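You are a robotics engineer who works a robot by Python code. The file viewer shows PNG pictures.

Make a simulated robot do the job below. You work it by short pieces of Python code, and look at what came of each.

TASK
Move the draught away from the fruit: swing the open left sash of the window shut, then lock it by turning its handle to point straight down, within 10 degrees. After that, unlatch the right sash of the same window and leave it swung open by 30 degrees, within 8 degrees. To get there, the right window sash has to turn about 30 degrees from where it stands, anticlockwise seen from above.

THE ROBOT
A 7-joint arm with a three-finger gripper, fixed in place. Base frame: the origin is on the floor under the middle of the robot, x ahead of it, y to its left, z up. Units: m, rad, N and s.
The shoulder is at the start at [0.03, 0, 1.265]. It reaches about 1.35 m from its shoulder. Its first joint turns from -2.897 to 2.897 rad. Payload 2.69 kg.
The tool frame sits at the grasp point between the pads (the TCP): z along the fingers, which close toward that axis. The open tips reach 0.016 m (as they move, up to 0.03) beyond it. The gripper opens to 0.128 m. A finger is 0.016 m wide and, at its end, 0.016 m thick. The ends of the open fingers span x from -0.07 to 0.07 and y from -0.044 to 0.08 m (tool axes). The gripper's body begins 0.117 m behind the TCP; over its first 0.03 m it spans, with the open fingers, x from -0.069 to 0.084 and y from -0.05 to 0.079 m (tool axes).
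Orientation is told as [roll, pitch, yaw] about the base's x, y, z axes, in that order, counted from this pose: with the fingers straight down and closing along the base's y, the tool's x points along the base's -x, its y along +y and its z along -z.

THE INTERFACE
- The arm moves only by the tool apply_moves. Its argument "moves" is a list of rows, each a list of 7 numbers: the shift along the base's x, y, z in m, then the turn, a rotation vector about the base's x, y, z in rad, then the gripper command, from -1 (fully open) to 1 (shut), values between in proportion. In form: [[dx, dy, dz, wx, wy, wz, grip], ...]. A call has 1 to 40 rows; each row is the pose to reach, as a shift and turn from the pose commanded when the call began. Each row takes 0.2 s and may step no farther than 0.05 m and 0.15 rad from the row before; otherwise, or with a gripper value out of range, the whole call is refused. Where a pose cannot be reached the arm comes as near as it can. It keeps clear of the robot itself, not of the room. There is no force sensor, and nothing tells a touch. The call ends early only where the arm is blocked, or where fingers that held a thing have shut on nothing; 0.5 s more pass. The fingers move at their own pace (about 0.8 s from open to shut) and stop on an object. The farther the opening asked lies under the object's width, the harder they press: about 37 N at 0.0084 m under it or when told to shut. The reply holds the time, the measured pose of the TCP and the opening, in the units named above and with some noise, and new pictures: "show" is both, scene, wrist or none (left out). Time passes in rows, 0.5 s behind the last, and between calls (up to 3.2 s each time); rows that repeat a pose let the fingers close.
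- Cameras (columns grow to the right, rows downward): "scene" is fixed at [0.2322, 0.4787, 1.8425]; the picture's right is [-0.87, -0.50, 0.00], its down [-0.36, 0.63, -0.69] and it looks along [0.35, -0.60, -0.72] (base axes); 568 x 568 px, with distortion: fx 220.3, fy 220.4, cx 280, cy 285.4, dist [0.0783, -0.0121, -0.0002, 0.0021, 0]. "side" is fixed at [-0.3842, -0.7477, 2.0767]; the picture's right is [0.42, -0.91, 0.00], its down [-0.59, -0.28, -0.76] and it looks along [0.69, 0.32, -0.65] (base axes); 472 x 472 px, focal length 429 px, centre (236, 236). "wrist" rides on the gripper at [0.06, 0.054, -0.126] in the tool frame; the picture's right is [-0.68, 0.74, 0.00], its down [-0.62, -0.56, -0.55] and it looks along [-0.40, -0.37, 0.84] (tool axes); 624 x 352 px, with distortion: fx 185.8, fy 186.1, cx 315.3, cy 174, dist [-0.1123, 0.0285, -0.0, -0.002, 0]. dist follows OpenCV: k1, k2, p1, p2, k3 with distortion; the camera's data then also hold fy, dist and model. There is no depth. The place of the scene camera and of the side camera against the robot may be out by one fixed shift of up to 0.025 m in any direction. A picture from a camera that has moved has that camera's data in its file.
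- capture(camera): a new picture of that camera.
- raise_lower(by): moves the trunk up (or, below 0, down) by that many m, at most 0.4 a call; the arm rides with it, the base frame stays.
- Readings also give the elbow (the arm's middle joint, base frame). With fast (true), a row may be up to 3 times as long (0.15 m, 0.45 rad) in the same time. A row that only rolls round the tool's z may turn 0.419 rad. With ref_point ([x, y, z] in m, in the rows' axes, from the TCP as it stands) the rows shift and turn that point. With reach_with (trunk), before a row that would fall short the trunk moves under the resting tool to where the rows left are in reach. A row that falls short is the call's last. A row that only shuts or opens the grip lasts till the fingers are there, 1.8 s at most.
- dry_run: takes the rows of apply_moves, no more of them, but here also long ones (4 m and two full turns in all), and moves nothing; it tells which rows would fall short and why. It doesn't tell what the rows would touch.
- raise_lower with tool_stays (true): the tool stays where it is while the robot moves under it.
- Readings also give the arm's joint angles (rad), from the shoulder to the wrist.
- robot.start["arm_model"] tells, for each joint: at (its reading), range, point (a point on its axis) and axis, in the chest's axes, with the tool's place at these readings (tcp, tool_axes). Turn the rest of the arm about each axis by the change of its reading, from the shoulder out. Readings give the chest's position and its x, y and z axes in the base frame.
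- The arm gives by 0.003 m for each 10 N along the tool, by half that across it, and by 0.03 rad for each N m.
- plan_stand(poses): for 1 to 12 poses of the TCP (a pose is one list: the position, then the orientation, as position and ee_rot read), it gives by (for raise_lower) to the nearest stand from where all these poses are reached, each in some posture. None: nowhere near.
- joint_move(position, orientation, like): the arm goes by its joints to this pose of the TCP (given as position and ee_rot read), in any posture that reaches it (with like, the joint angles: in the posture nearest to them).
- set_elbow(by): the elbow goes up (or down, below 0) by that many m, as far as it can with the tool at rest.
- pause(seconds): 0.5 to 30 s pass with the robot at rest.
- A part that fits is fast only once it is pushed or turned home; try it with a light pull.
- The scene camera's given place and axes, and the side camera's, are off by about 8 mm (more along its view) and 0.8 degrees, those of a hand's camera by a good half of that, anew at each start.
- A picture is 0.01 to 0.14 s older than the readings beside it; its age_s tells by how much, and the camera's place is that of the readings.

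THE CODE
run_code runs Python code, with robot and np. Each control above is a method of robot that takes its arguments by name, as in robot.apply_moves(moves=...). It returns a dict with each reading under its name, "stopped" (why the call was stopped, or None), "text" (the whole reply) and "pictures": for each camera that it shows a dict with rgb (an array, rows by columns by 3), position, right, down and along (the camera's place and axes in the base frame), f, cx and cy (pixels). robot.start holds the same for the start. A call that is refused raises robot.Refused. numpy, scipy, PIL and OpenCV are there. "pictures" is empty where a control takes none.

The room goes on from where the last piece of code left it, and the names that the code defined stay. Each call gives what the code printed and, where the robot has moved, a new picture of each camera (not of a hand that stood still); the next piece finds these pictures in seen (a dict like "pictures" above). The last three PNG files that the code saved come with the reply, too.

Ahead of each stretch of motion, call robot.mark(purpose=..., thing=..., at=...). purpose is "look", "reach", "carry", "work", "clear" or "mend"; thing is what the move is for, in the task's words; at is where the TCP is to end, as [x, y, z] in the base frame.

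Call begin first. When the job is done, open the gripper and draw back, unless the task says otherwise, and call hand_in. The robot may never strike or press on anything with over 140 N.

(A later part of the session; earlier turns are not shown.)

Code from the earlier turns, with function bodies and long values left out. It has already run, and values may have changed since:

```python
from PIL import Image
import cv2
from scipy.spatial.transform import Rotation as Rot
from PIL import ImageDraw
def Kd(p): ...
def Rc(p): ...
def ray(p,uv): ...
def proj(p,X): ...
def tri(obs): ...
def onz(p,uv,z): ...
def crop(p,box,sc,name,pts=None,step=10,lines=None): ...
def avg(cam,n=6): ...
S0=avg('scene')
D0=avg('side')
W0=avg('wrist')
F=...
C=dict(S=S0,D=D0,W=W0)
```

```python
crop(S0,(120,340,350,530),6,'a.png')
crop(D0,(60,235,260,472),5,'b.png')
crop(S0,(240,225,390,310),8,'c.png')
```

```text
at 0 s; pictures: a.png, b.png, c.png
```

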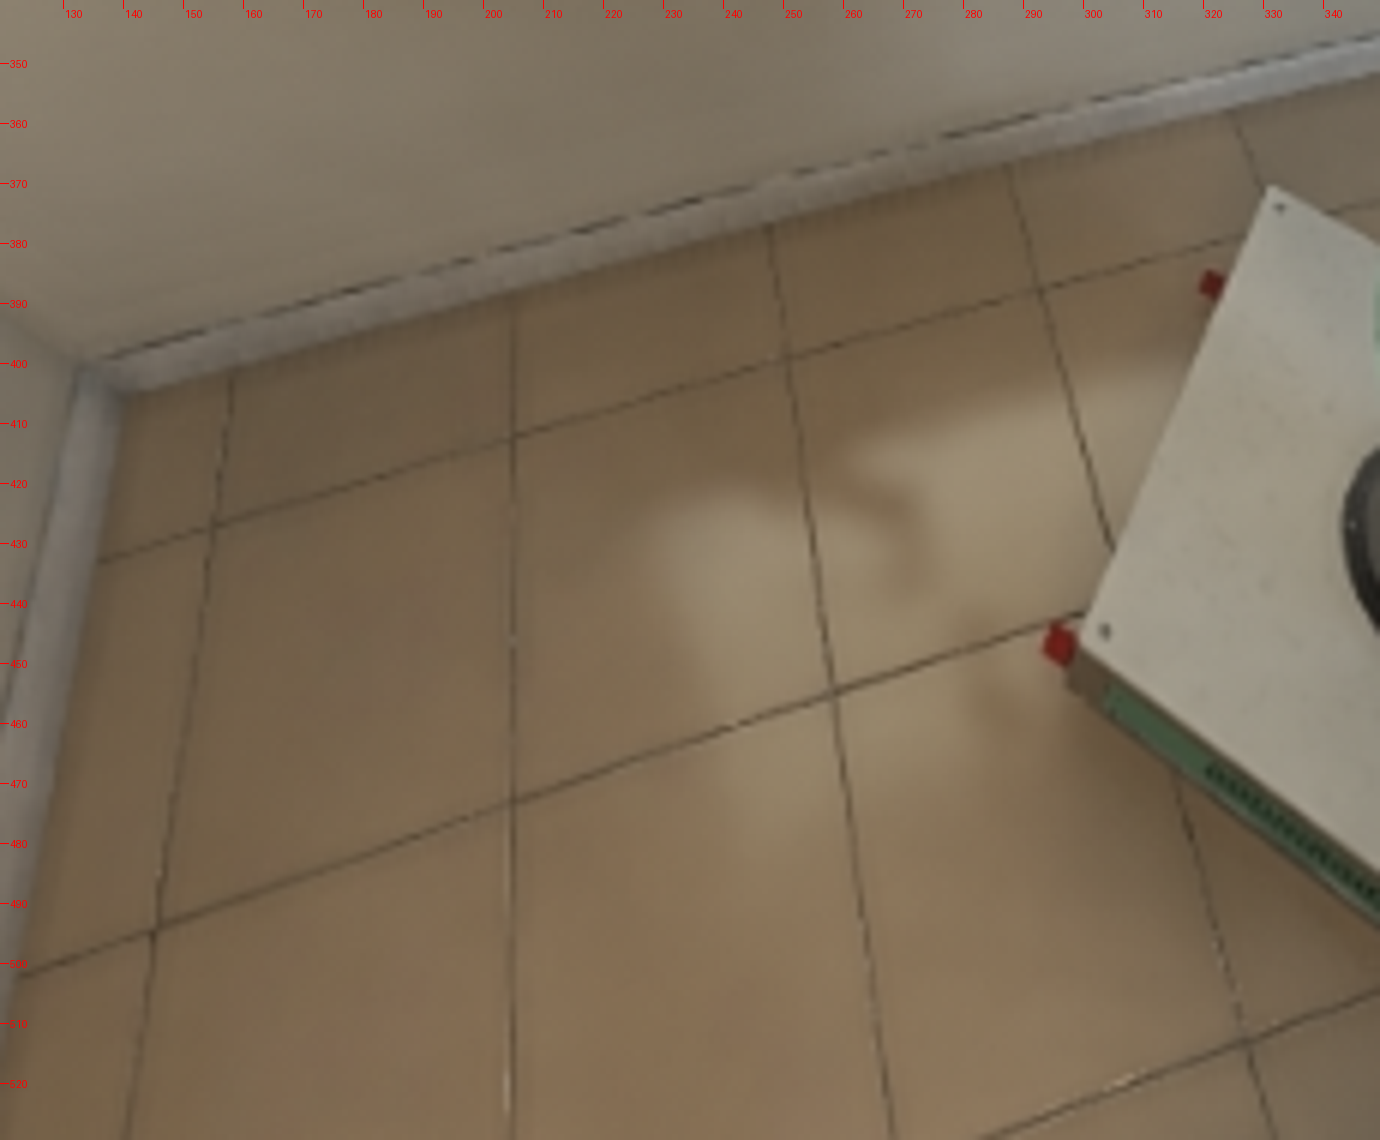

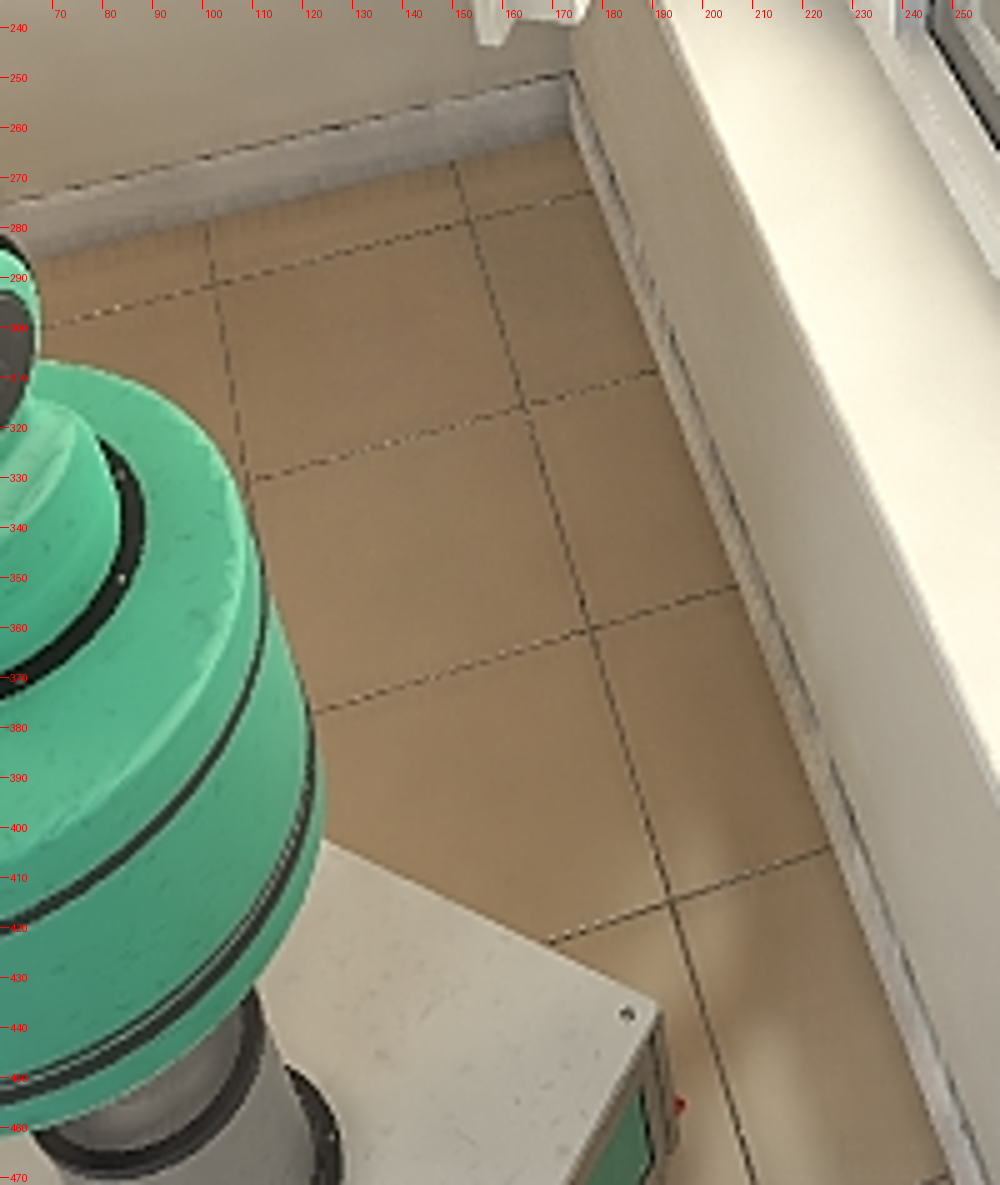

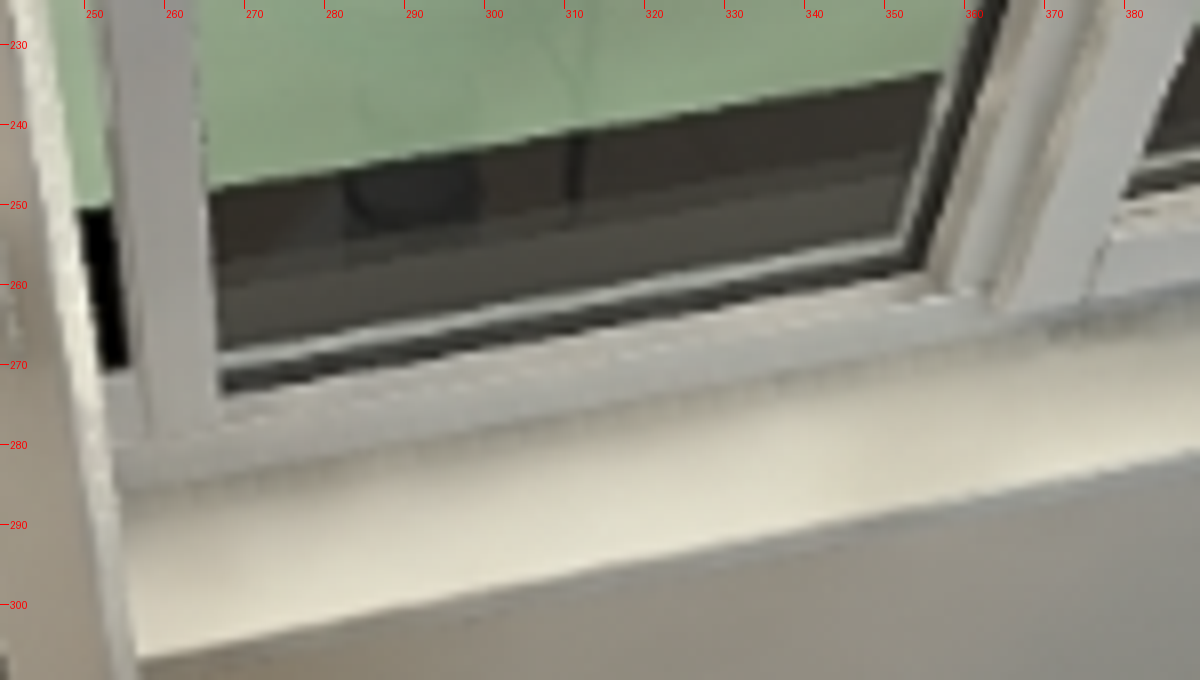

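```python
from scipy.optimize import least_squares
tiles={'S':{(0,0):(155.2,427.2),(1,0):(205,412.3),(2,0):(250.8,399),(3,0):(293,387.6),(0,1):(145.3,494.5),(1,1):(205,473.2),(2,1):(258.5,454.8),(3,2):(327.3,513.2)},
'D':{(0,0):(153.4,278.7),(1,0):(164.3,315.7),(2,0):(177.8,360.3),(3,0):(193.7,414.8),(0,1):(102.7,291.5)},
'W':{(0,0):(414,89.5),(1,0):(378.5,86.5),(2,0):(341,83.8),(3,0):(303.7,81.8),(4,0):(264.2,80.6),(5,0):(226.5,80.2),(0,1):(425.6,47.5),(1,1):(386.5,43.4),(2,1):(345.5,39.6)}}
scr={-1:dict(S=(332.8,374),D=(185.1,437.2),W=(264,73.5)),1:dict(S=(303.6,444.6),W=(310.3,22.2))}
tcp0=np.array([0.4788,0.0653,1.606])
tips=[(np.array([0,.072,-.016]),dict(S=(264,220.3),D=(78.8,96))),(np.array([-.0624,-.036,-.016]),dict(S=(314.8,205),D=(95.3,112.2))),(np.array([.0624,-.036,-.016]),dict(S=(267.3,192.3),D=(124.3,94.8)))]
def adj(p,x):
    q=dict(p); R=Rot.from_rotvec(x[3:6]).as_matrix()
    q['position']=np.array(p['position'])+x[:3]
    for k in('right','down','along'): q[k]=R@np.array(p[k])
    return q
names=[k for k in F if k not in('mullBR',)]
X0=np.array([tri([(C[c],uv) for c,uv in F[k].items()])[0] for k in names])
g0=onz(S0,tiles['S'][(0,0)],0);g1=onz(S0,tiles['S'][(1,0)],0);print(g0,g1,onz(S0,tiles['S'][(0,1)],0))
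def res(x,ret=False):
    cs={c:adj(C[c],x[6*i:6*i+6]) for i,c in enumerate('SDW')}
    gx,gy,ga,gs,gs2,sx,sy,sz=x[18:26]; sh=x[26:29]; P=x[29:].reshape(-1,3)
    u=np.array([np.cos(ga),np.sin(ga),0]);n=np.array([-np.sin(ga),np.cos(ga),0])
    r=[]
    for c in tiles:
        for (i,j),uv in tiles[c].items(): r+=list((proj(cs[c],np.array([gx,gy,0])-u*gs*i+n*gs2*j)[0]-uv)/0.4)
    for sg,o in scr.items():
        for c,uv in o.items(): r+=list((proj(cs[c],[sx,sg*sy,sz])[0]-uv)/0.3)
    for t,o in tips:
        for c,uv in o.items(): r+=list((proj(cs[c],tcp0+t)[0]-uv)/0.6)
    for k,X in zip(names,P):
        for c,uv in F[k].items(): r+=list((proj(cs[c],X)[0]-uv)/0.8)
    r+=list((x[0:3]-sh)/.008)+list((x[6:9]-sh)/.008)+list(sh/.015)+list(x[12:15]/.004)+list(x[3:6]/.012)+list(x[9:12]/.012)+list(x[15:18]/.008)
    if ret: return cs,P
    return np.array(r)
x0=np.r_[np.zeros(18),g0[0],g0[1],np.radians(44),.33,.33,.3,.2,.3,0,0,0,X0.ravel()]
sol=least_squares(res,x0,loss='soft_l1');x=sol.x
print(x[:18].reshape(3,6),x[18:29],np.degrees(x[20]));print(np.round(sol.fun,1))
cs,P=res(x,True)
ga=x[20];U=np.array([np.cos(ga),np.sin(ga),0]);N=np.array([-np.sin(ga),np.cos(ga),0]);Z=np.array([0,0,1.])
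for k,X in zip(names,P): print(k,X,'u,n',round(X@U,4),round(X@N,4))
```

```text
[1.1873 0.5679 0.    ] [0.9494 0.3367 0.    ] [0.9546 0.8101 0.    ]
[[ 0.007  -0.0083 -0.0129  0.0129 -0.0001  0.0183]
 [ 0.0064 -0.0005 -0.014   0.0026 -0.0003  0.0024]
 [-0.0019 -0.0003 -0.0027 -0.0084 -0.0011 -0.0002]] [ 1.1867  0.6005  0.7859  0.3322  0.3334  0.2509  0.2196  0.3212  0.0059 -0.0037 -0.0121] 45.03101042810708
[-0.2  0.2  0.5  0.  -0.2  0.5 -0.6  0.   0.7 -0.1  0.1  0.3 -0.4  0.8 -0.2 -0.5  0.6 -0.2  0.7  0.1 -0.2 -0.1  0.2 -0.2 -0.7 -0.4  0.7  1.   0.1
  0.1  0.1 -0.  -2.9 -0.1 -0.3 -0.1  0.1 -0.2 -0.2  0.2 -0.2 -0.5 -0.5 -0.1  0.1 -0.1 -0.3  0.3  0.8  1.   0.5 -0.4  0.5 -0.4  0.2 -0.4 -0.2  0.6
 -0.6  0.1 -0.3 -0.   0.2  0.2  0.2 -0.1  0.1  0.2  0.2 -0.2 -0.  -0.  -0.4 -0.4  0.1  0.  -0.2 -0.4 -0.3 -0.3 -0.2 -0.2  0.8  0.8  0.1 -0.2  0.2
  0.3  0.6  0.6  0.5 -0.8  0.  -0.8 -0.   0.3 -0.2  0.2  0.   0.7  0.  -0.   0.  -0.  -0.4  0.6 -0.4  0.3  0.2 -0.3  0.2 -0.2 -0.2 -0.1 -0.2 -0.1
 -0.1 -0.2 -0.1  0.1 -0.5 -1.8 -0.4  1.6  0.1 -0.6 -0.1  0.1  0.4 -0.2  0.4 -0.2 -0.8 -0.5 -0.1 -0.7  1.1 -0.   1.5  0.2 -0.   0.2 -1.1 -0.1 -0. ]
Lcorner [0.6118 0.0651 0.9704] u,n 0.4785 -0.3868
Lelbow [0.6327 0.1122 1.3672] u,n 0.5265 -0.3683
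Ltip [0.7496 0.1454 1.3674] u,n 0.6326 -0.4275
Rtip [ 0.2743 -0.6065  1.2435] u,n -0.2352 -0.6227
Relbow [ 0.2738 -0.6044  1.3696] u,n -0.2341 -0.6208
Rplate_top [ 0.3    -0.6319  1.4016] u,n -0.2351 -0.6588
sillR [-0.1999 -0.9609  0.93  ] u,n -0.8211 -0.5376
revealR [-0.1387 -0.9808  0.9368] u,n -0.7919 -0.595
RgasketBR [ 0.0024 -0.9779  1.0377] u,n -0.6902 -0.6928
Lin [0.6715 0.0804 1.0269] u,n 0.5315 -0.4182
Rcorner [ 0.3196 -0.6176  0.9708] u,n -0.2111 -0.6626
frameoutL [1.1482 0.103  1.0098] u,n 0.8843 -0.7396
at 0 s; pictures: none, as the robot has not moved
```

```python
xS,xD,xW=x[:6].copy(),x[6:12].copy(),x[12:18].copy()
ga=np.radians(45.0);U=np.array([np.cos(ga),np.sin(ga),0]);N=np.array([-np.sin(ga),np.cos(ga),0])
B=np.array([U,N,Z]) # base->wall
w=lambda X:B@np.array(X)
b=lambda u,n,z:U*u+N*n+Z*z
def onplane(p,uv,P0,nn):
    o,v=ray(p,uv); return o+v*((P0-o)@nn)/(v@nn)
Sc,Dc,Wc=cs['S'],cs['D'],cs['W']
print('sash bottom edge');
for uv in [(256.5,328.7),(230,322.8),(206,317.5),(180,311),(160,306),(150,303.5)]: print(w(onz(Sc,uv,.9704)))
print('sash inner edge')
for uv in [(242.5,318.5),(200,307.5),(157,296.7)]: print(w(onz(Sc,uv,1.03)))
print('R bottom')
for uv in [(366,264),(375,262),(443,249),(451,248)]: print(w(onz(Sc,uv,.9704)))
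for n in(-.66,-.67,-.68):
    print(n,'L hinge',w(onplane(Sc,(137.8,289),N*n,N)),w(onplane(Sc,(145.5,299.5),N*n,N)),'R hinge',w(onplane(Sc,(464.7,232),N*n,N)),w(onplane(Sc,(456.3,243),N*n,N)))
def rect(p,P0,a,bv,ra,rb,ppm,name,tick=0.05,gain=True):
    aa=np.arange(ra[0],ra[1],np.sign(ra[1]-ra[0])/ppm);bb=np.arange(rb[0],rb[1],np.sign(rb[1]-rb[0])/ppm)
    A,Bb=np.meshgrid(aa,bb);X=P0+A.reshape(-1,1)*a+Bb.reshape(-1,1)*bv
    K,d=Kd(p);Xc=(X-p['position'])@Rc(p).T;xx=Xc[:,0]/Xc[:,2];yy=Xc[:,1]/Xc[:,2];r2=xx*xx+yy*yy;k=1+d[0]*r2+d[1]*r2*r2
    uu=K[0,0]*(xx*k+2*d[2]*xx*yy+d[3]*(r2+2*xx*xx))+K[0,2];vv=K[1,1]*(yy*k+d[2]*(r2+2*yy*yy)+2*d[3]*xx*yy)+K[1,2]
    uu[Xc[:,2]<=0]=-100
    im=cv2.remap(np.array(p['rgb'],np.float32),uu.reshape(A.shape).astype(np.float32),vv.reshape(A.shape).astype(np.float32),cv2.INTER_CUBIC)
    if gain:
        lo,hi=np.percentile(im,[1,99.7]);im=(im-lo)/(hi-lo)*255
    im=Image.fromarray(np.clip(im,0,255).astype(np.uint8));dr=ImageDraw.Draw(im)
    for t in np.arange(np.ceil(min(ra)/tick),max(ra)/tick)*tick:
        xx=abs(t-ra[0])*ppm;dr.line([xx,0,xx,10],fill='red');dr.text((xx+2,10),'%.2f'%t,fill='red');dr.line([xx,im.height-10,xx,im.height],fill='red')
    for t in np.arange(np.ceil(min(rb)/tick),max(rb)/tick)*tick:
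        yy=abs(t-rb[0])*ppm;dr.line([0,yy,10,yy],fill='red');dr.text((12,yy-5),'%.2f'%t,fill='red')
    im.save(name)
rect(Sc,N*-.665,U,Z,(1.1,-.9),(1.6,.85),750,'a.png',.1)
```

```text
sash bottom edge
[ 0.479  -0.3875  0.9704]
[ 0.5916 -0.4491  0.9704]
[ 0.6973 -0.5071  0.9704]
[ 0.8155 -0.5771  0.9704]
[ 0.9092 -0.6329  0.9704]
[ 0.957  -0.6614  0.9704]
sash inner edge
[ 0.5309 -0.4152  1.03  ]
[ 0.7088 -0.5235  1.03  ]
[ 0.9006 -0.6395  1.03  ]
R bottom
[-0.2109 -0.6618  0.9704]
[-0.2685 -0.6645  0.9704]
[-0.7064 -0.6682  0.9704]
[-0.7555 -0.6643  0.9704]
-0.66 L hinge [ 0.9631 -0.66    1.0789] [ 0.9626 -0.66    1.0044] R hinge [-0.764  -0.66    1.0817] [-0.7615 -0.66    1.0082]
-0.67 L hinge [ 0.9687 -0.67    1.0698] [ 0.9682 -0.67    0.9944] R hinge [-0.7794 -0.67    1.0726] [-0.7768 -0.67    0.9982]
-0.68 L hinge [ 0.9743 -0.68    1.0607] [ 0.9738 -0.68    0.9844] R hinge [-0.7948 -0.68    1.0635] [-0.7921 -0.68    0.9882]
at 0 s; pictures: a.png
```

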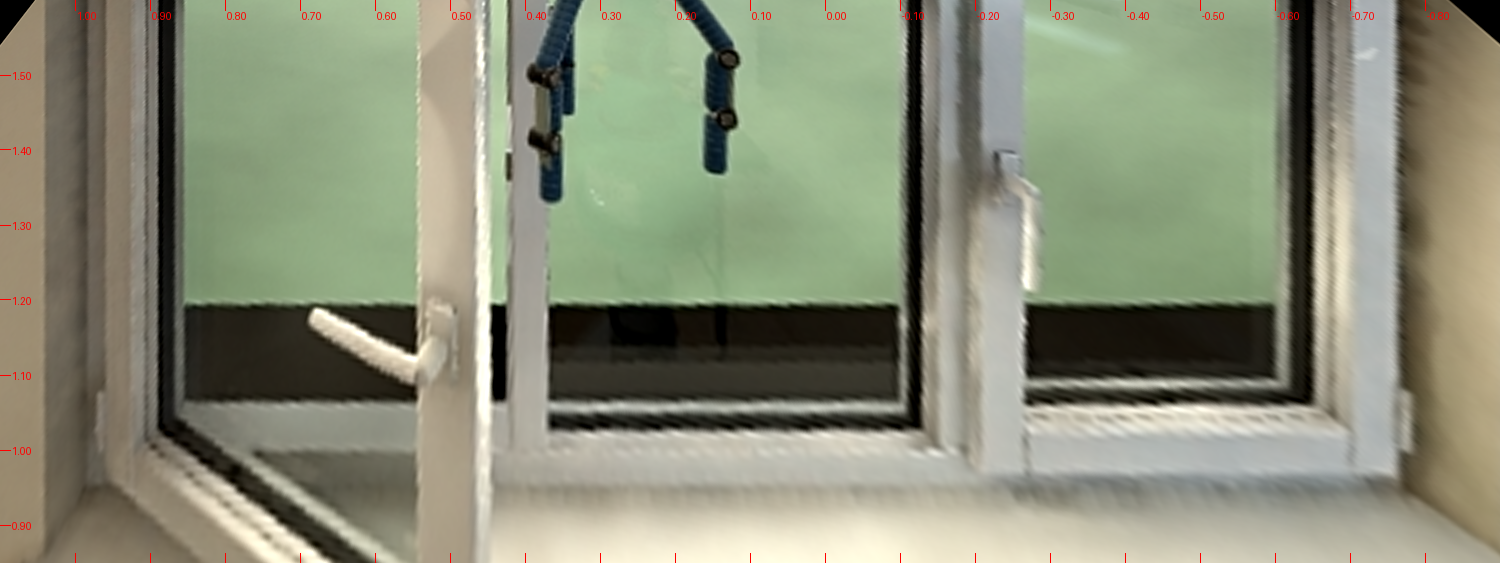

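```python
am=robot.start['arm_model'];q_at=np.array(am['at']);lim=np.array(am['range']);PT=np.array(am['point']);AX=np.array(am['axis']);AX/=np.linalg.norm(AX,axis=1)[:,None]
R0=np.diag([-1.,1,-1])
chest=np.array(robot.start['chest position'])
def fk(q,ch=None):
    ch=chest if ch is None else ch
    R=np.eye(3);t=np.zeros(3);pts=[]
    for i in range(7):
        pts.append(R@PT[i]+t+ch)
        Ri=Rot.from_rotvec(AX[i]*(q[i]-q_at[i])).as_matrix()
        t=t+R@(PT[i]-Ri@PT[i]);R=R@Ri
    return R@np.array(am['tcp'])+t+ch,R@R0,np.array(pts)
def ik(p,R,q0,ch=None):
    def f(q):
        a,Rr,_=fk(q,ch);return np.r_[(a-p)*10,Rot.from_matrix(Rr@R.T).as_rotvec()*3,(q-q0)*0.02]
    s=least_squares(f,np.clip(q0,lim[:,0]+1e-4,lim[:,1]-1e-4),bounds=(lim[:,0],lim[:,1]));return s.x,np.linalg.norm(s.fun[:6])
HL=b(.965,-.663,0);HR=b(-.767,-.663,0);ZH=1.368
def sash(side,ang):
    # e: hinge->free edge, n: room-side normal
    if side=='L': Rz=Rot.from_rotvec(-Z*np.radians(ang)).as_matrix();return HL,Rz@(-U),Rz@N
    Rz=Rot.from_rotvec(Z*np.radians(ang)).as_matrix();return HR,Rz@U,Rz@N
RAD={'L':.527,'R':.532};OFF=.043
def gpose(side,ang,hang,roll,back=0.,s=.07,c=0.006):
    # hang: 0 = down, 90 = towards the hinge
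    H,e,n=sash(side,ang);h=np.radians(hang)
    l=-Z*np.cos(h)-e*np.sin(h)
    z=-n;xx=l;y=np.cross(z,xx)
    R=np.array([xx,y,z]).T@Rot.from_rotvec([0,0,np.radians(roll)]).as_matrix()
    sg=1 if (roll%120)==0 else -1
    return H+e*RAD[side]+n*(OFF+back)+Z*ZH+l*s-y*c*sg,R
qs=np.array(robot.start['joint angles'])
from scipy.spatial.transform import Slerp
for roll in range(0,360,60):
    p1,R1=gpose('L',29.5,90,roll,.1)
    q=qs.copy();sl=Slerp([0,1],Rot.from_matrix([R0,R1]));em=0
    for t in np.linspace(0,1,15):
        q,e=ik(tcp0*(1-t)+p1*t+N*.08*np.sin(np.pi*t),sl(t).as_matrix(),q);em=max(em,e)
    print('roll',roll,'turn',np.degrees(Rot.from_matrix(R1@R0.T).magnitude()).round(),'cam',w(R1@np.array([.06,.054,0])),q,round(em,3))
    for a in [('L',29.5,90),('L',15,90),('L',0,90),('L',0,45),('L',0,0),None,('R',0,0),('R',0,45),('R',0,90),('R',15,90),('R',30,90)]:
        if a is None:
            pa,Ra=gpose('L',0,0,roll,.08);pb,_=gpose('R',0,0,roll,.08)
            for t in np.linspace(0,1,9):
                q,e=ik(pa*(1-t)+pb*t,Ra,q)
                if roll==0: print('     tr',q,round(e,3))
            continue
        q,e=ik(*gpose(*a,roll),q)
        if a[1]!=15 and a[2]!=45: print('   ',a,q,round(e,3))
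```

```text
roll 0 turn 169.0 cam [ 0.0522 -0.0295  0.054 ] [-0.7054  0.0538  1.6581  0.0349 -1.4783  2.0071  3.002 ] 1.172
    ('L', 29.5, 90) [-0.5758  0.0422  1.6581  0.0349 -1.4635  1.966   3.002 ] 1.239
    ('L', 0, 90) [-0.1693 -0.6177  1.6581  0.7968 -1.3569  0.9108  3.002 ] 1.297
    ('L', 0, 0) [-0.1251 -0.5659  1.5817  1.2864 -2.0492  1.0968  2.4195] 0.0
     tr [-0.2588 -0.671   1.5781  1.4212 -1.9508  1.197   2.4005] 0.0
     tr [-0.1539 -0.8412  1.5662  1.6283 -2.0469  1.1388  2.4593] 0.0
     tr [-0.0069 -0.9923  1.5334  1.8214 -2.1826  1.0548  2.5283] 0.0
     tr [ 0.2015 -1.127   1.4951  1.9829 -2.3873  0.936   2.6328] 0.0
     tr [ 0.4869 -1.2372  1.4698  2.0901 -2.7182  0.798   2.8364] 0.0
     tr [ 0.6944 -1.4661  1.5712  2.0882 -2.8623  0.6292  2.9149] 0.252
     tr [ 0.8227 -1.4661  1.5776  2.0624 -2.8623  0.5884  2.909 ] 0.668
     tr [ 0.953  -1.4661  1.6264  1.9841 -2.8623  0.5339  2.8984] 1.071
     tr [ 1.0835 -1.4619  1.6581  1.8983 -2.8623  0.4384  2.8779] 1.454
    ('R', 0, 0) [ 1.0516 -1.1339  1.6581  1.6658 -2.8623  0.5374  2.8934] 1.388
    ('R', 0, 90) [ 1.1602 -1.1729  1.6581  1.5143 -2.8623  0.3162  1.286 ] 1.564
    ('R', 30, 90) [ 2.1234 -0.6119  1.6581  1.0482 -1.7194 -1.8216 -0.5425] 0.001
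roll 60 turn 149.0 cam [-0.0146  0.0083  0.079 ] [-0.7218  0.6727 -0.1203  1.7771 -1.249   1.8929 -1.2834] 0.244
    ('L', 29.5, 90) [-0.5959  0.612  -0.1043  1.8675 -1.3323  1.7944 -1.2635] 0.0
    ('L', 0, 90) [-0.2055  0.4065 -0.0514  2.1626 -2.0594  1.245  -1.066 ] 0.0
    ('L', 0, 0) [-0.139   0.4525 -0.0151  2.2802 -2.1732  1.3204 -2.4407] 0.0
    ('R', 0, 0) [ 1.0355 -1.1471  1.6581  1.6804 -2.8623  0.5432 -2.3407] 1.34
    ('R', 0, 90) [ 1.0777  0.4582 -0.0044  2.5656 -2.8623  1.746  -3.002 ] 2.753
    ('R', 30, 90) [ 1.1515  0.0936  0.534   2.5656 -2.8623  2.0071 -3.002 ] 4.171
roll 120 turn 112.0 cam [-0.0668  0.0378  0.025 ] [-0.7218  0.4226  0.4069  1.4744 -1.2572  1.9008 -0.2618] 0.0
    ('L', 29.5, 90) [-0.5959  0.3541  0.4318  1.561  -1.3387  1.801  -0.2446] 0.0
    ('L', 0, 90) [-0.2055  0.1181  0.5124  1.8458 -2.0466  1.2258 -0.0577] 0.0
    ('L', 0, 0) [-0.1251  0.1815  0.4505  2.0409 -2.1767  1.2901 -1.428 ] 0.0
    ('R', 0, 0) [ 1.0516 -1.1339  1.6581  1.6658 -2.8623  0.5374 -1.2954] 1.388
    ('R', 0, 90) [ 1.1602 -1.1729  1.6581  1.5143 -2.8623  0.3162 -2.9027] 1.564
    ('R', 30, 90) [ 1.314  -1.4661  1.4348  1.858  -2.8623 -0.0563 -3.002 ] 3.636
roll 180 turn 91.0 cam [-0.0522  0.0295 -0.054 ] [-0.7218  0.3824  0.4615  1.4334 -1.266   1.9089  0.7585] 0.0
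    ('L', 29.5, 90) [-0.5959  0.3118  0.487   1.5201 -1.3452  1.8073  0.7746] 0.0
    ('L', 0, 90) [-0.2055  0.0683  0.5687  1.8055 -2.0355  1.2105  0.9574] 0.0
    ('L', 0, 0) [-0.139   0.1611  0.5034  1.9879 -2.1583  1.2839 -0.4022] 0.0
    ('R', 0, 0) [ 1.0355 -1.1471  1.6581  1.6804 -2.8623  0.5432 -0.2463] 1.34
    ('R', 0, 90) [ 1.1565 -1.1581  1.6581  1.5267 -2.8623  0.3441 -1.8525] 1.575
    ('R', 30, 90) [ 2.0857 -0.6586  1.6581  0.865  -1.8118 -1.7652 -3.002 ] 1.743
roll 240 turn 98.0 cam [ 0.0146 -0.0083 -0.079 ] [-0.7218  0.354   0.5468  1.3793 -1.2651  1.9081  1.8085] 0.0
    ('L', 29.5, 90) [-0.5959  0.2819  0.574   1.4658 -1.3445  1.8067  1.8246] 0.0
    ('L', 0, 90) [-0.2055  0.0329  0.6605  1.7516 -2.0363  1.2116  2.007 ] 0.0
    ('L', 0, 0) [-0.1251  0.1047  0.5777  1.9641 -2.1703  1.2751  0.6437] 0.0
    ('R', 0, 0) [ 1.0516 -1.1339  1.6581  1.6658 -2.8623  0.5374  0.799 ] 1.388
    ('R', 0, 90) [ 1.1602 -1.1729  1.6581  1.5143 -2.8623  0.3162 -0.8084] 1.564
    ('R', 30, 90) [ 2.1234 -0.6119  1.6581  1.0482 -1.7194 -1.8216 -2.6369] 0.001
roll 300 turn 129.0 cam [ 0.0668 -0.0378 -0.025 ] [-0.7218  0.2918  0.6481  1.3017 -1.2782  1.9194  2.8166] 0.0
    ('L', 29.5, 90) [-0.5959  0.2161  0.6769  1.3885 -1.3542  1.8156  2.8314] 0.0
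    ('L', 0, 90) [-0.2055 -0.0598  0.7894  1.6612 -2.0174  1.1877  3.002 ] 0.0
    ('L', 0, 0) [-0.139   0.0446  0.6946  1.8697 -2.1471  1.2599  1.6541] 0.0
    ('R', 0, 0) [ 1.0355 -1.1471  1.6581  1.6804 -2.8623  0.5432  1.8481] 1.34
    ('R', 0, 90) [ 1.1565 -1.1581  1.6581  1.5267 -2.8623  0.3441  0.2419] 1.575
    ('R', 30, 90) [ 2.1234 -0.5966  1.6581  1.0554 -1.7251 -1.8182 -1.6127] 0.001
at 0 s; pictures: none, as the robot has not moved
```

```python
def rpy(R): return Rot.from_matrix(R@R0.T).as_euler('xyz')
def Rof(e): return Rot.from_euler('xyz',e).as_matrix()@R0
cmdP=np.array([0.4791,0.065,1.6056]);cmdR=R0.copy()
def rows(poses,grips):
    grips=np.broadcast_to(grips,(len(poses),))
    return [[float(v) for v in np.r_[p-cmdP,Rot.from_matrix(R@cmdR.T).as_rotvec(),g]] for (p,R),g in zip(poses,grips)]
def steps(poses):
    ps=[(cmdP,cmdR)]+list(poses)
    return max(np.linalg.norm(a[0]-c[0]) for a,c in zip(ps,ps[1:])),max(Rot.from_matrix(a[1]@c[1].T).magnitude() for a,c in zip(ps,ps[1:]))
def ease(n): t=np.arange(1,n+1)/n;return t*t*(3-2*t)
def bez(P,t):
    P=[np.array(p,float) for p in P]
    while len(P)>1:P=[a*(1-t)+c*t for a,c in zip(P,P[1:])]
    return P[0]
def hand_spheres(p,R,op=.128):
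    S=[];r=op/2+.008
    for a in(90,210,330):
        d=np.array([np.cos(np.radians(a)),np.sin(np.radians(a)),0])
        for rr,zz,rad in[(r,.018,.01),(r,0,.01),(r+.006,-.02,.014),(r+.006,-.055,.015),((r+.035)/2,-.09,.014)]: S.append((d*rr+[0,0,zz],rad))
    S+=[(np.array([0,0,-.15]),.06),(np.array([0,0,-.21]),.05),(np.array([0,0,-.28]),.07),(np.array([.066,.06,-.135]),.03),(np.array([-.04,.04,-.16]),.035)]
    return [(p+R@c,rad) for c,rad in S]
def arm_spheres(q,ch=None):
    _,_,P=fk(q,ch);S=[]
    for i,j in[(1,2),(2,3),(3,4),(4,5)]:
        for t in np.linspace(0,1,6):S.append((P[i]*(1-t)+P[j]*t,.08 if i<3 else .06))
    return S
def dbox(X,lo,hi): return np.linalg.norm(np.maximum(0,np.maximum(np.array(lo)-X,X-np.array(hi))))
def clear(S,aL,hL,aR,hR):
    m=9
    for c,rad in S:
        d=c@N+.68
        for side,a,h in(('L',aL,hL),('R',aR,hR)):
            H,e,n=sash(side,a);X=np.array([(c-H)@e,(c-H)@n,c[2]]);r=RAD[side]
            d=min(d,dbox(X,[0,-.08,.97],[.565,0,2.5]),dbox(X,[r-.13,0,ZH-.012],[r+.012,.052,ZH+.012]) if h else dbox(X,[r-.012,0,ZH-.13],[r+.012,.052,ZH+.012]))
        m=min(m,d-rad)
    return m
p1,R1=gpose('L',29.5,90,240,.10)
_,e_,n_=sash('L',29.5)
sl=Slerp([0,1],Rot.from_matrix([cmdR,R1]))
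T=ease(20)
path=[(bez([cmdP,cmdP+b(.06,.05,-.06),p1+n_*.08+Z*.02,p1],t),sl(t).as_matrix()) for t in T]
gr=-1+0.55*T
q=qs.copy()
for (p,R),g in zip(path,gr):
    q,e=ik(p,R,q);print(w(p),q,round(e,3),round(clear(hand_spheres(p,R,(1-g)*.064),29.5,90,0,0),3),round(clear(arm_spheres(q),29.5,90,0,0),3))
print(steps(path))
rest=[gpose('L',29.5,90,240,.01)]+[gpose('L',a,90,240,.01) for a in(20,10,0)]+[gpose('L',0,h,240,.01) for h in(60,30,0)]+[gpose('L',0,0,240,.09)]
print(robot.dry_run(moves=rows(path+rest,-.45))['text'])
```

```text
[ 0.3861 -0.2917  1.6043] [-0.1536 -0.2951  0.2299  1.5711 -0.0102  1.6301  0.157 ] 0.0 0.053 0.07
[ 0.3902 -0.2887  1.6003] [-0.1826 -0.3036  0.2348  1.5819 -0.0401  1.6083  0.1974] 0.0 0.052 0.076
[ 0.3975 -0.2843  1.5936] [-0.2298 -0.3142  0.2433  1.5977 -0.0893  1.5758  0.2641] 0.0 0.05 0.086
[ 0.4085 -0.2789  1.5838] [-0.2931 -0.3228  0.2561  1.6161 -0.1575  1.5374  0.357 ] 0.0 0.046 0.102
[ 0.4238 -0.2732  1.5708] [-0.3689 -0.3246  0.274   1.634  -0.2436  1.4992  0.4742] 0.0 0.043 0.124
[ 0.4433 -0.2677  1.5547] [-0.451  -0.3152  0.2971  1.6477 -0.3444  1.4675  0.6112] 0.0 0.042 0.151
[ 0.4666 -0.2631  1.5357] [-0.5317 -0.291   0.3252  1.654  -0.4545  1.4477  0.7609] 0.0 0.043 0.182
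[ 0.4928 -0.2598  1.5145] [-0.6044 -0.2504  0.3569  1.6501 -0.5675  1.4433  0.9146] 0.0 0.054 0.216
[ 0.5206 -0.2581  1.4919] [-0.6644 -0.1941  0.39    1.6346 -0.6774  1.4556  1.0641] 0.0 0.07 0.246
[ 0.5485 -0.2583  1.4688] [-0.7099 -0.1248  0.4218  1.608  -0.7796  1.4838  1.2031] 0.0 0.086 0.269
[ 0.5747 -0.2605  1.4464] [-0.7413 -0.0472  0.4503  1.5728 -0.8717  1.5258  1.3272] 0.0 0.1 0.284
[ 0.5976 -0.2647  1.4257] [-0.7602  0.033   0.4741  1.5326 -0.9531  1.5779  1.4345] 0.0 0.096 0.292
[ 0.6162 -0.2706  1.4076] [-0.7685  0.1102  0.4933  1.492  -1.0241  1.6359  1.5251] 0.0 0.093 0.295
[ 0.6296 -0.2778  1.3926] [-0.7686  0.1796  0.5084  1.455  -1.0855  1.6954  1.6005] 0.0 0.093 0.296
[ 0.6379 -0.2858  1.3809] [-0.7628  0.2376  0.5206  1.4246 -1.1382  1.7527  1.6625] 0.0 0.089 0.293
[ 0.6416 -0.294   1.3726] [-0.7533  0.2827  0.5307  1.4024 -1.1822  1.8042  1.7129] 0.0 0.084 0.288
[ 0.6419 -0.3016  1.3672] [-0.7422  0.3151  0.5392  1.388  -1.2175  1.8474  1.7529] 0.0 0.078 0.283
[ 0.6403 -0.3078  1.364 ] [-0.7319  0.3361  0.546   1.3801 -1.2435  1.8803  1.7824] 0.0 0.072 0.278
[ 0.6385 -0.312   1.3625] [-0.7245  0.3477  0.5504  1.3766 -1.2598  1.9011  1.801 ] 0.0 0.068 0.272
[ 0.6377 -0.3135  1.362 ] [-0.7218  0.3514  0.552   1.3756 -1.2654  1.9084  1.8075] 0.0 0.066 0.27
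(np.float64(0.03616031372691155), 0.12817135169014088)
every row is in reach
at 0 s; pictures: scene, wrist, side
```

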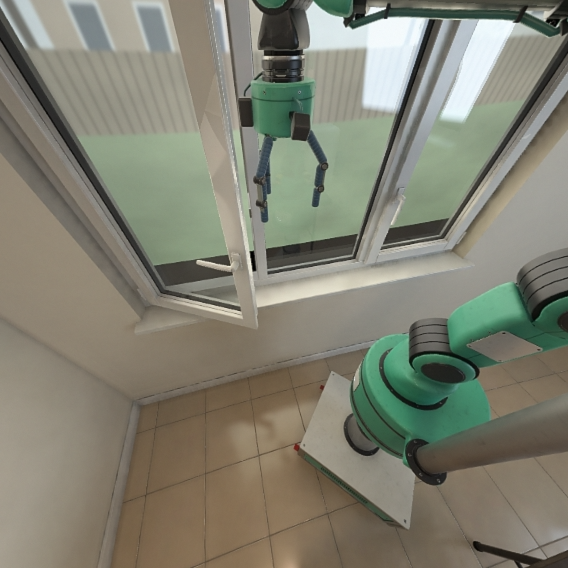

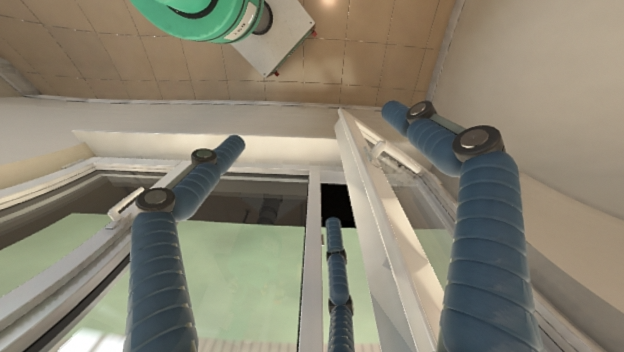

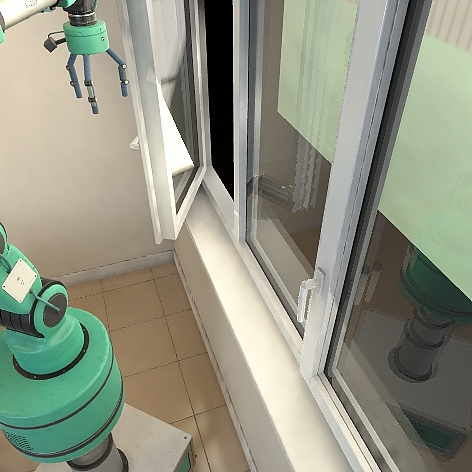

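```python
q=qs.copy()
for p,R in path+rest: q,e=ik(p,R,q)
qA=q.copy();print(qA)
pA,RA=gpose('L',0,0,240,.09)
for roll in(240,300,0):
    pB,RB=gpose('R',0,0,roll,.10)
    qB,e=ik(pB,RB,np.r_[1.6,-.4,.5,2.2,-1.1,-1,-1.]);print(roll,qB,e)
    q=qB
    for a in[('R',0,0),('R',0,45),('R',0,90),('R',15,90),('R',30,90)]:
        q,e=ik(*gpose(*a,roll,.01),q);print('   ',a,q,round(e,3))
    q,e=ik(*gpose('R',30,90,roll,.12),q);print('    back',q,round(e,3))
pB,RB=gpose('R',0,0,300,.10)
qB,e=ik(pB,RB,np.r_[1.6,-.4,.5,2.2,-1.1,-1,-1.])
for t in np.linspace(0,1,11):
    p,R,P=fk(qA*(1-t)+qB*t);print(w(p),w(R[:,2]),w(P[3]))
pre=[path[7],path[13],path[-1],gpose('L',0,90,240,.01),gpose('L',0,0,240,.01),(pA,RA)]
def trav(dip,n,t0=.5,roll=300,up=0.):
    pB,RB=gpose('R',0,0,roll,.10);sl=Slerp([0,1],Rot.from_matrix([RA,RB]));out=[]
    for t in np.arange(1,n+1)/n:
        k=np.sin(np.pi*t**(np.log(.5)/np.log(t0)))
        out.append((pA*(1-t)+pB*t+Z*up*k,Rot.from_rotvec(U*np.radians(dip)*k).as_matrix()@sl(t).as_matrix()))
    return out
print(w(trav(40,4)[1][1][:,2]))
post=[gpose('R',0,0,300,.01),gpose('R',0,45,300,.01),gpose('R',0,90,300,.01),gpose('R',30,90,300,.01),gpose('R',30,90,300,.12)]
for dip in(0,15,25,35,45,55):
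    try: print(dip,robot.dry_run(moves=rows(pre+trav(dip,14,.6)+post,-.45))['text'])
    except robot.Refused as ex: print(dip,ex)
```

```text
[-0.2772  0.0307  0.5988  2.0618 -2.0356  1.3574  0.6471]
240 [ 1.6638 -0.3471  0.8763  2.1718 -0.9272 -1.295  -1.7464] 0.0002201425163183388
    ('R', 0, 0) [ 1.492  -0.2454  0.872   2.0364 -0.7659 -1.2129 -1.7698] 0.0
    ('R', 0, 45) [ 1.575  -0.2974  0.9371  1.9181 -0.8797 -1.1722 -2.4414] 0.0
    ('R', 0, 90) [ 1.6006 -0.5922  1.2307  1.6821 -1.0001 -1.045  -3.002 ] 0.0
    ('R', 15, 90) [ 1.92   -0.518   1.1995  1.6443 -1.4506 -1.444  -2.8572] 0.0
    ('R', 30, 90) [ 2.1403 -0.3048  1.1631  1.4279 -1.7763 -1.8014 -2.8339] 0.0
    back [ 2.3127 -0.212   1.1426  1.3293 -1.8905 -1.9353 -2.8431] 0.0
300 [ 1.6407 -0.2251  0.7104  2.2863 -0.8898 -1.3313 -0.7627] 8.601758349008184e-05
    ('R', 0, 0) [ 1.469  -0.1283  0.6993  2.1561 -0.7273 -1.2532 -0.7764] 0.0
    ('R', 0, 45) [ 1.5612 -0.1618  0.7606  2.042  -0.8412 -1.221  -1.4669] 0.0
    ('R', 0, 90) [ 1.6005 -0.2576  0.7997  1.9619 -0.9228 -1.1503 -2.1238] 0.0
    ('R', 15, 90) [ 1.92   -0.2     0.7723  1.9262 -1.4307 -1.4665 -1.9824] 0.0
    ('R', 30, 90) [ 2.1403 -0.0288  0.7352  1.7312 -1.8084 -1.7681 -1.9379] 0.0
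    back [ 2.3127  0.0462  0.7166  1.6411 -1.9386 -1.8867 -1.9397] 0.0
0 [ 1.6637 -0.1049  0.5697  2.3477 -0.9053 -1.363   0.2566] 0.0001891414405189292
    ('R', 0, 0) [ 1.492  -0.0161  0.5532  2.2254 -0.7432 -1.2855  0.2528] 0.0
    ('R', 0, 45) [ 1.575  -0.0571  0.5934  2.1271 -0.849  -1.2408 -0.433 ] 0.0
    ('R', 0, 90) [ 1.6005 -0.1585  0.6193  2.0661 -0.9148 -1.1641 -1.0964] 0.0
    ('R', 15, 90) [ 1.92   -0.1059  0.5949  2.0296 -1.4286 -1.4693 -0.9553] 0.0
    ('R', 30, 90) [ 2.1403  0.0562  0.5597  1.839  -1.8117 -1.764  -0.9077] 0.0
    back [ 2.3127  0.1274  0.5423  1.7505 -1.9435 -1.8808 -0.9085] 0.0
[ 0.432 -0.53   1.298] [ 0. -1.  0.] [ 0.2029 -0.1225  1.7365]
[ 0.322  -0.5789  1.2179] [-0.1741 -0.9414 -0.2891] [ 0.1729 -0.1488  1.7394]
[ 0.2228 -0.5871  1.1463] [-0.2754 -0.7903 -0.5473] [ 0.1396 -0.1674  1.7422]
[ 0.1481 -0.57    1.0901] [-0.2671 -0.6054 -0.7497] [ 0.1051 -0.1783  1.7447]
[ 0.1004 -0.5464  1.0548] [-0.152  -0.4558 -0.877 ] [ 0.0708 -0.1817  1.747 ]
[ 0.0716 -0.5321  1.0435] [ 0.0282 -0.3967 -0.9175] [ 0.0384 -0.178   1.7491]
[ 0.0463 -0.534   1.0572] [ 0.208  -0.4502 -0.8684] [ 0.0092 -0.1682  1.7509]
[ 0.0085 -0.5484  1.0941] [ 0.3202 -0.5971 -0.7355] [-0.0157 -0.1534  1.7525]
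[-0.0519 -0.5621  1.1505] [ 0.3202 -0.7835 -0.5325] [-0.0355 -0.1348  1.754 ]
[-0.1348 -0.5576  1.2207] [ 0.2018 -0.9387 -0.2794] [-0.0498 -0.1137  1.7551]
[-0.229 -0.52   1.298] [ 0. -1. -0.] [-0.0584 -0.0917  1.7561]
[-0.     -0.766  -0.6428]
0 would fall short: row 15, 16, 17, 18, 19, 20, 21, 22, 23, 24, 25 (row 15: joint 2, 5 at its end (1 is at the shoulder); short by 0.048 m and 0.07 rad; another posture of the arm reaches the last pose; with reach_with the robot looks for a place from which the rows are in reach)
15 would fall short: row 15, 16, 17, 18, 19, 20, 21, 22, 23, 24, 25 (row 15: joint 2, 5 at its end (1 is at the shoulder); short by 0.025 m and 0.035 rad; another posture of the arm reaches the last pose; with reach_with the robot looks for a place from which the rows are in reach)
25 would fall short: row 15, 16, 17, 18, 19, 20, 21, 22, 23, 24, 25 (row 15: joint 2 at its end (1 is at the shoulder); short by 0.008 m and 0.017 rad; another posture of the arm reaches the last pose; with reach_with the robot looks for a place from which the rows are in reach)
35 would fall short: row 15, 16, 17, 18, 19, 20, 21, 22, 23, 24, 25 (row 15: the arm would meet the robot's body; short by 0.013 m and 0.017 rad; another posture of the arm reaches the last pose; with reach_with the robot looks for a place from which the rows are in reach)
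45 would fall short: row 15, 16, 17, 18, 19, 20, 21, 22, 23, 24, 25 (row 15: joint 4 at its end (1 is at the shoulder); short by 0.02 m and 0.035 rad; another posture of the arm reaches the last pose; with reach_with the robot looks for a place from which the rows are in reach)
55 would fall short: row 16, 17, 18, 19, 20, 21, 22, 23, 24, 25 (row 16: the arm would meet the robot's body; short by 0.03 m and 0.07 rad; another posture of the arm reaches the last pose; with reach_with the robot looks for a place from which the rows are in reach)
at 0 s; pictures: scene, wrist, side
```

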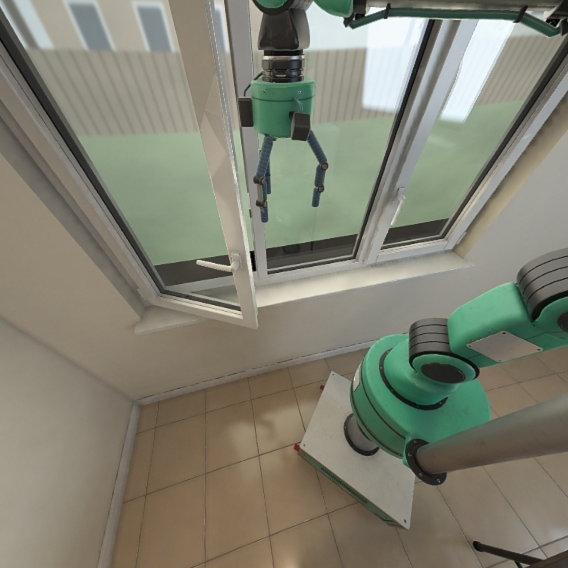

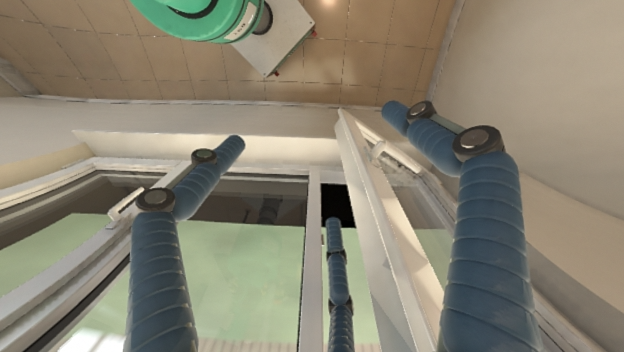

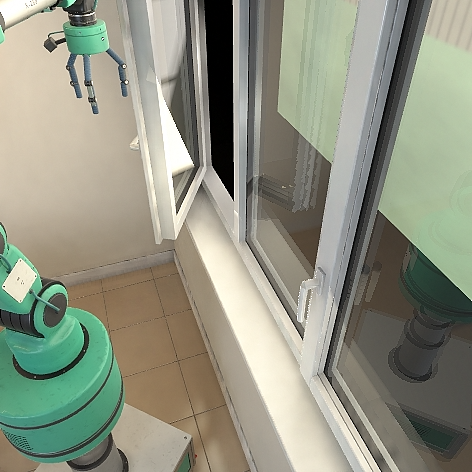

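```python
def opt_trav(qA,pB,RB,qB,n=12,wl=4.,ch=None):
    pA_,_,_=fk(qA,ch)
    Q0=np.array([qA+(qB-qA)*t for t in np.arange(1,n+1)/n])
    Wj=np.array([1,1.2,1.2,1.2,.8,.8,.7])
    def f(x):
        Q=np.vstack([qA,x.reshape(-1,7)]);r=list((np.diff(Q,axis=0)*Wj).ravel())+list((np.diff(Q,2,axis=0)*1.5).ravel())
        for i,q in enumerate(Q[1:]):
            t=(i+1)/n;p,R,P=fk(q,ch)
            r+=list((p-(pA_*(1-t)+pB*t+N*.02*np.sin(np.pi*t)))*wl)
        r+=list((p-pB)*100)+list(Rot.from_matrix(R@RB.T).as_rotvec()*30)
        return np.array(r)
    s=least_squares(f,Q0.ravel(),bounds=(np.tile(lim[:,0]+.1,n),np.tile(lim[:,1]-.1,n)),max_nfev=12)
    return s.x.reshape(-1,7)
import time;t0=time.time()
Q=opt_trav(qA,pB,RB,qB);print(time.time()-t0)
tp=[]
for q in Q:
    p,R,P=fk(q);tp.append((p,R));print(q,w(p),w(R[:,2]),round(clear(hand_spheres(p,R,.09),0,0,0,0),3))
print(robot.dry_run(moves=rows(pre+tp+post,-.45))['text'])
```

```text
2.08705472946167
[-0.2056 -0.1174  0.5772  2.1323 -1.9381  1.1152  0.5358] [ 0.3753 -0.5336  1.2971] [-0.0369 -0.9777 -0.2068] 0.048
[-0.1063 -0.2581  0.5563  2.1948 -1.8405  0.8778  0.4244] [ 0.3203 -0.5292  1.2953] [-0.0382 -0.922  -0.3852] 0.072
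[ 0.0304 -0.3836  0.5399  2.2465 -1.7437  0.648   0.3131] [ 0.2654 -0.5233  1.2942] [-0.0126 -0.8544 -0.5195] 0.11
[ 0.2028 -0.4882  0.5326  2.2875 -1.6482  0.4271  0.2018] [ 0.2107 -0.518   1.2938] [ 0.0299 -0.796  -0.6045] 0.114
[ 0.403  -0.5689  0.537   2.3182 -1.5541  0.2144  0.0905] [ 0.1562 -0.5145  1.2938] [ 0.077  -0.7615 -0.6436] 0.118
[ 0.62   -0.624   0.555   2.3382 -1.4612  0.0076 -0.0209] [ 0.102  -0.5131  1.2935] [ 0.1185 -0.7562 -0.6435] 0.121
[ 0.8416 -0.6522  0.5873  2.3463 -1.3687 -0.1966 -0.1322] [ 0.0481 -0.5141  1.2931] [ 0.1478 -0.7785 -0.6099] 0.123
[ 1.0548 -0.6524  0.6344  2.3407 -1.2759 -0.4022 -0.2435] [-0.0059 -0.5172  1.2927] [ 0.1614 -0.8225 -0.5453] 0.123
[ 1.2472 -0.6244  0.6957  2.3194 -1.1826 -0.6124 -0.3548] [-0.0603 -0.5217  1.2928] [ 0.1567 -0.8793 -0.4497] 0.119
[ 1.4089 -0.5705  0.7688  2.2811 -1.0898 -0.8284 -0.4661] [-0.1152 -0.526   1.2938] [ 0.1306 -0.9372 -0.3235] 0.073
[ 1.5371 -0.4964  0.8493  2.226  -0.9986 -1.0498 -0.5775] [-0.171  -0.5273  1.2959] [ 0.0801 -0.9821 -0.1705] 0.052
[ 1.6406 -0.4112  0.9324  2.1594 -0.9094 -1.2742 -0.6888] [-0.229  -0.52    1.2981] [-0.0001 -1.     -0.0004] 0.066
would fall short: row 13, 14, 15, 16, 17, 18, 19, 20, 21, 22, 23 (row 13: the arm would meet the robot's body; short by 0.01 m and 0.017 rad; another posture of the arm reaches the last pose; with reach_with the robot looks for a place from which the rows are in reach)
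at 0 s; pictures: scene, wrist, side
```

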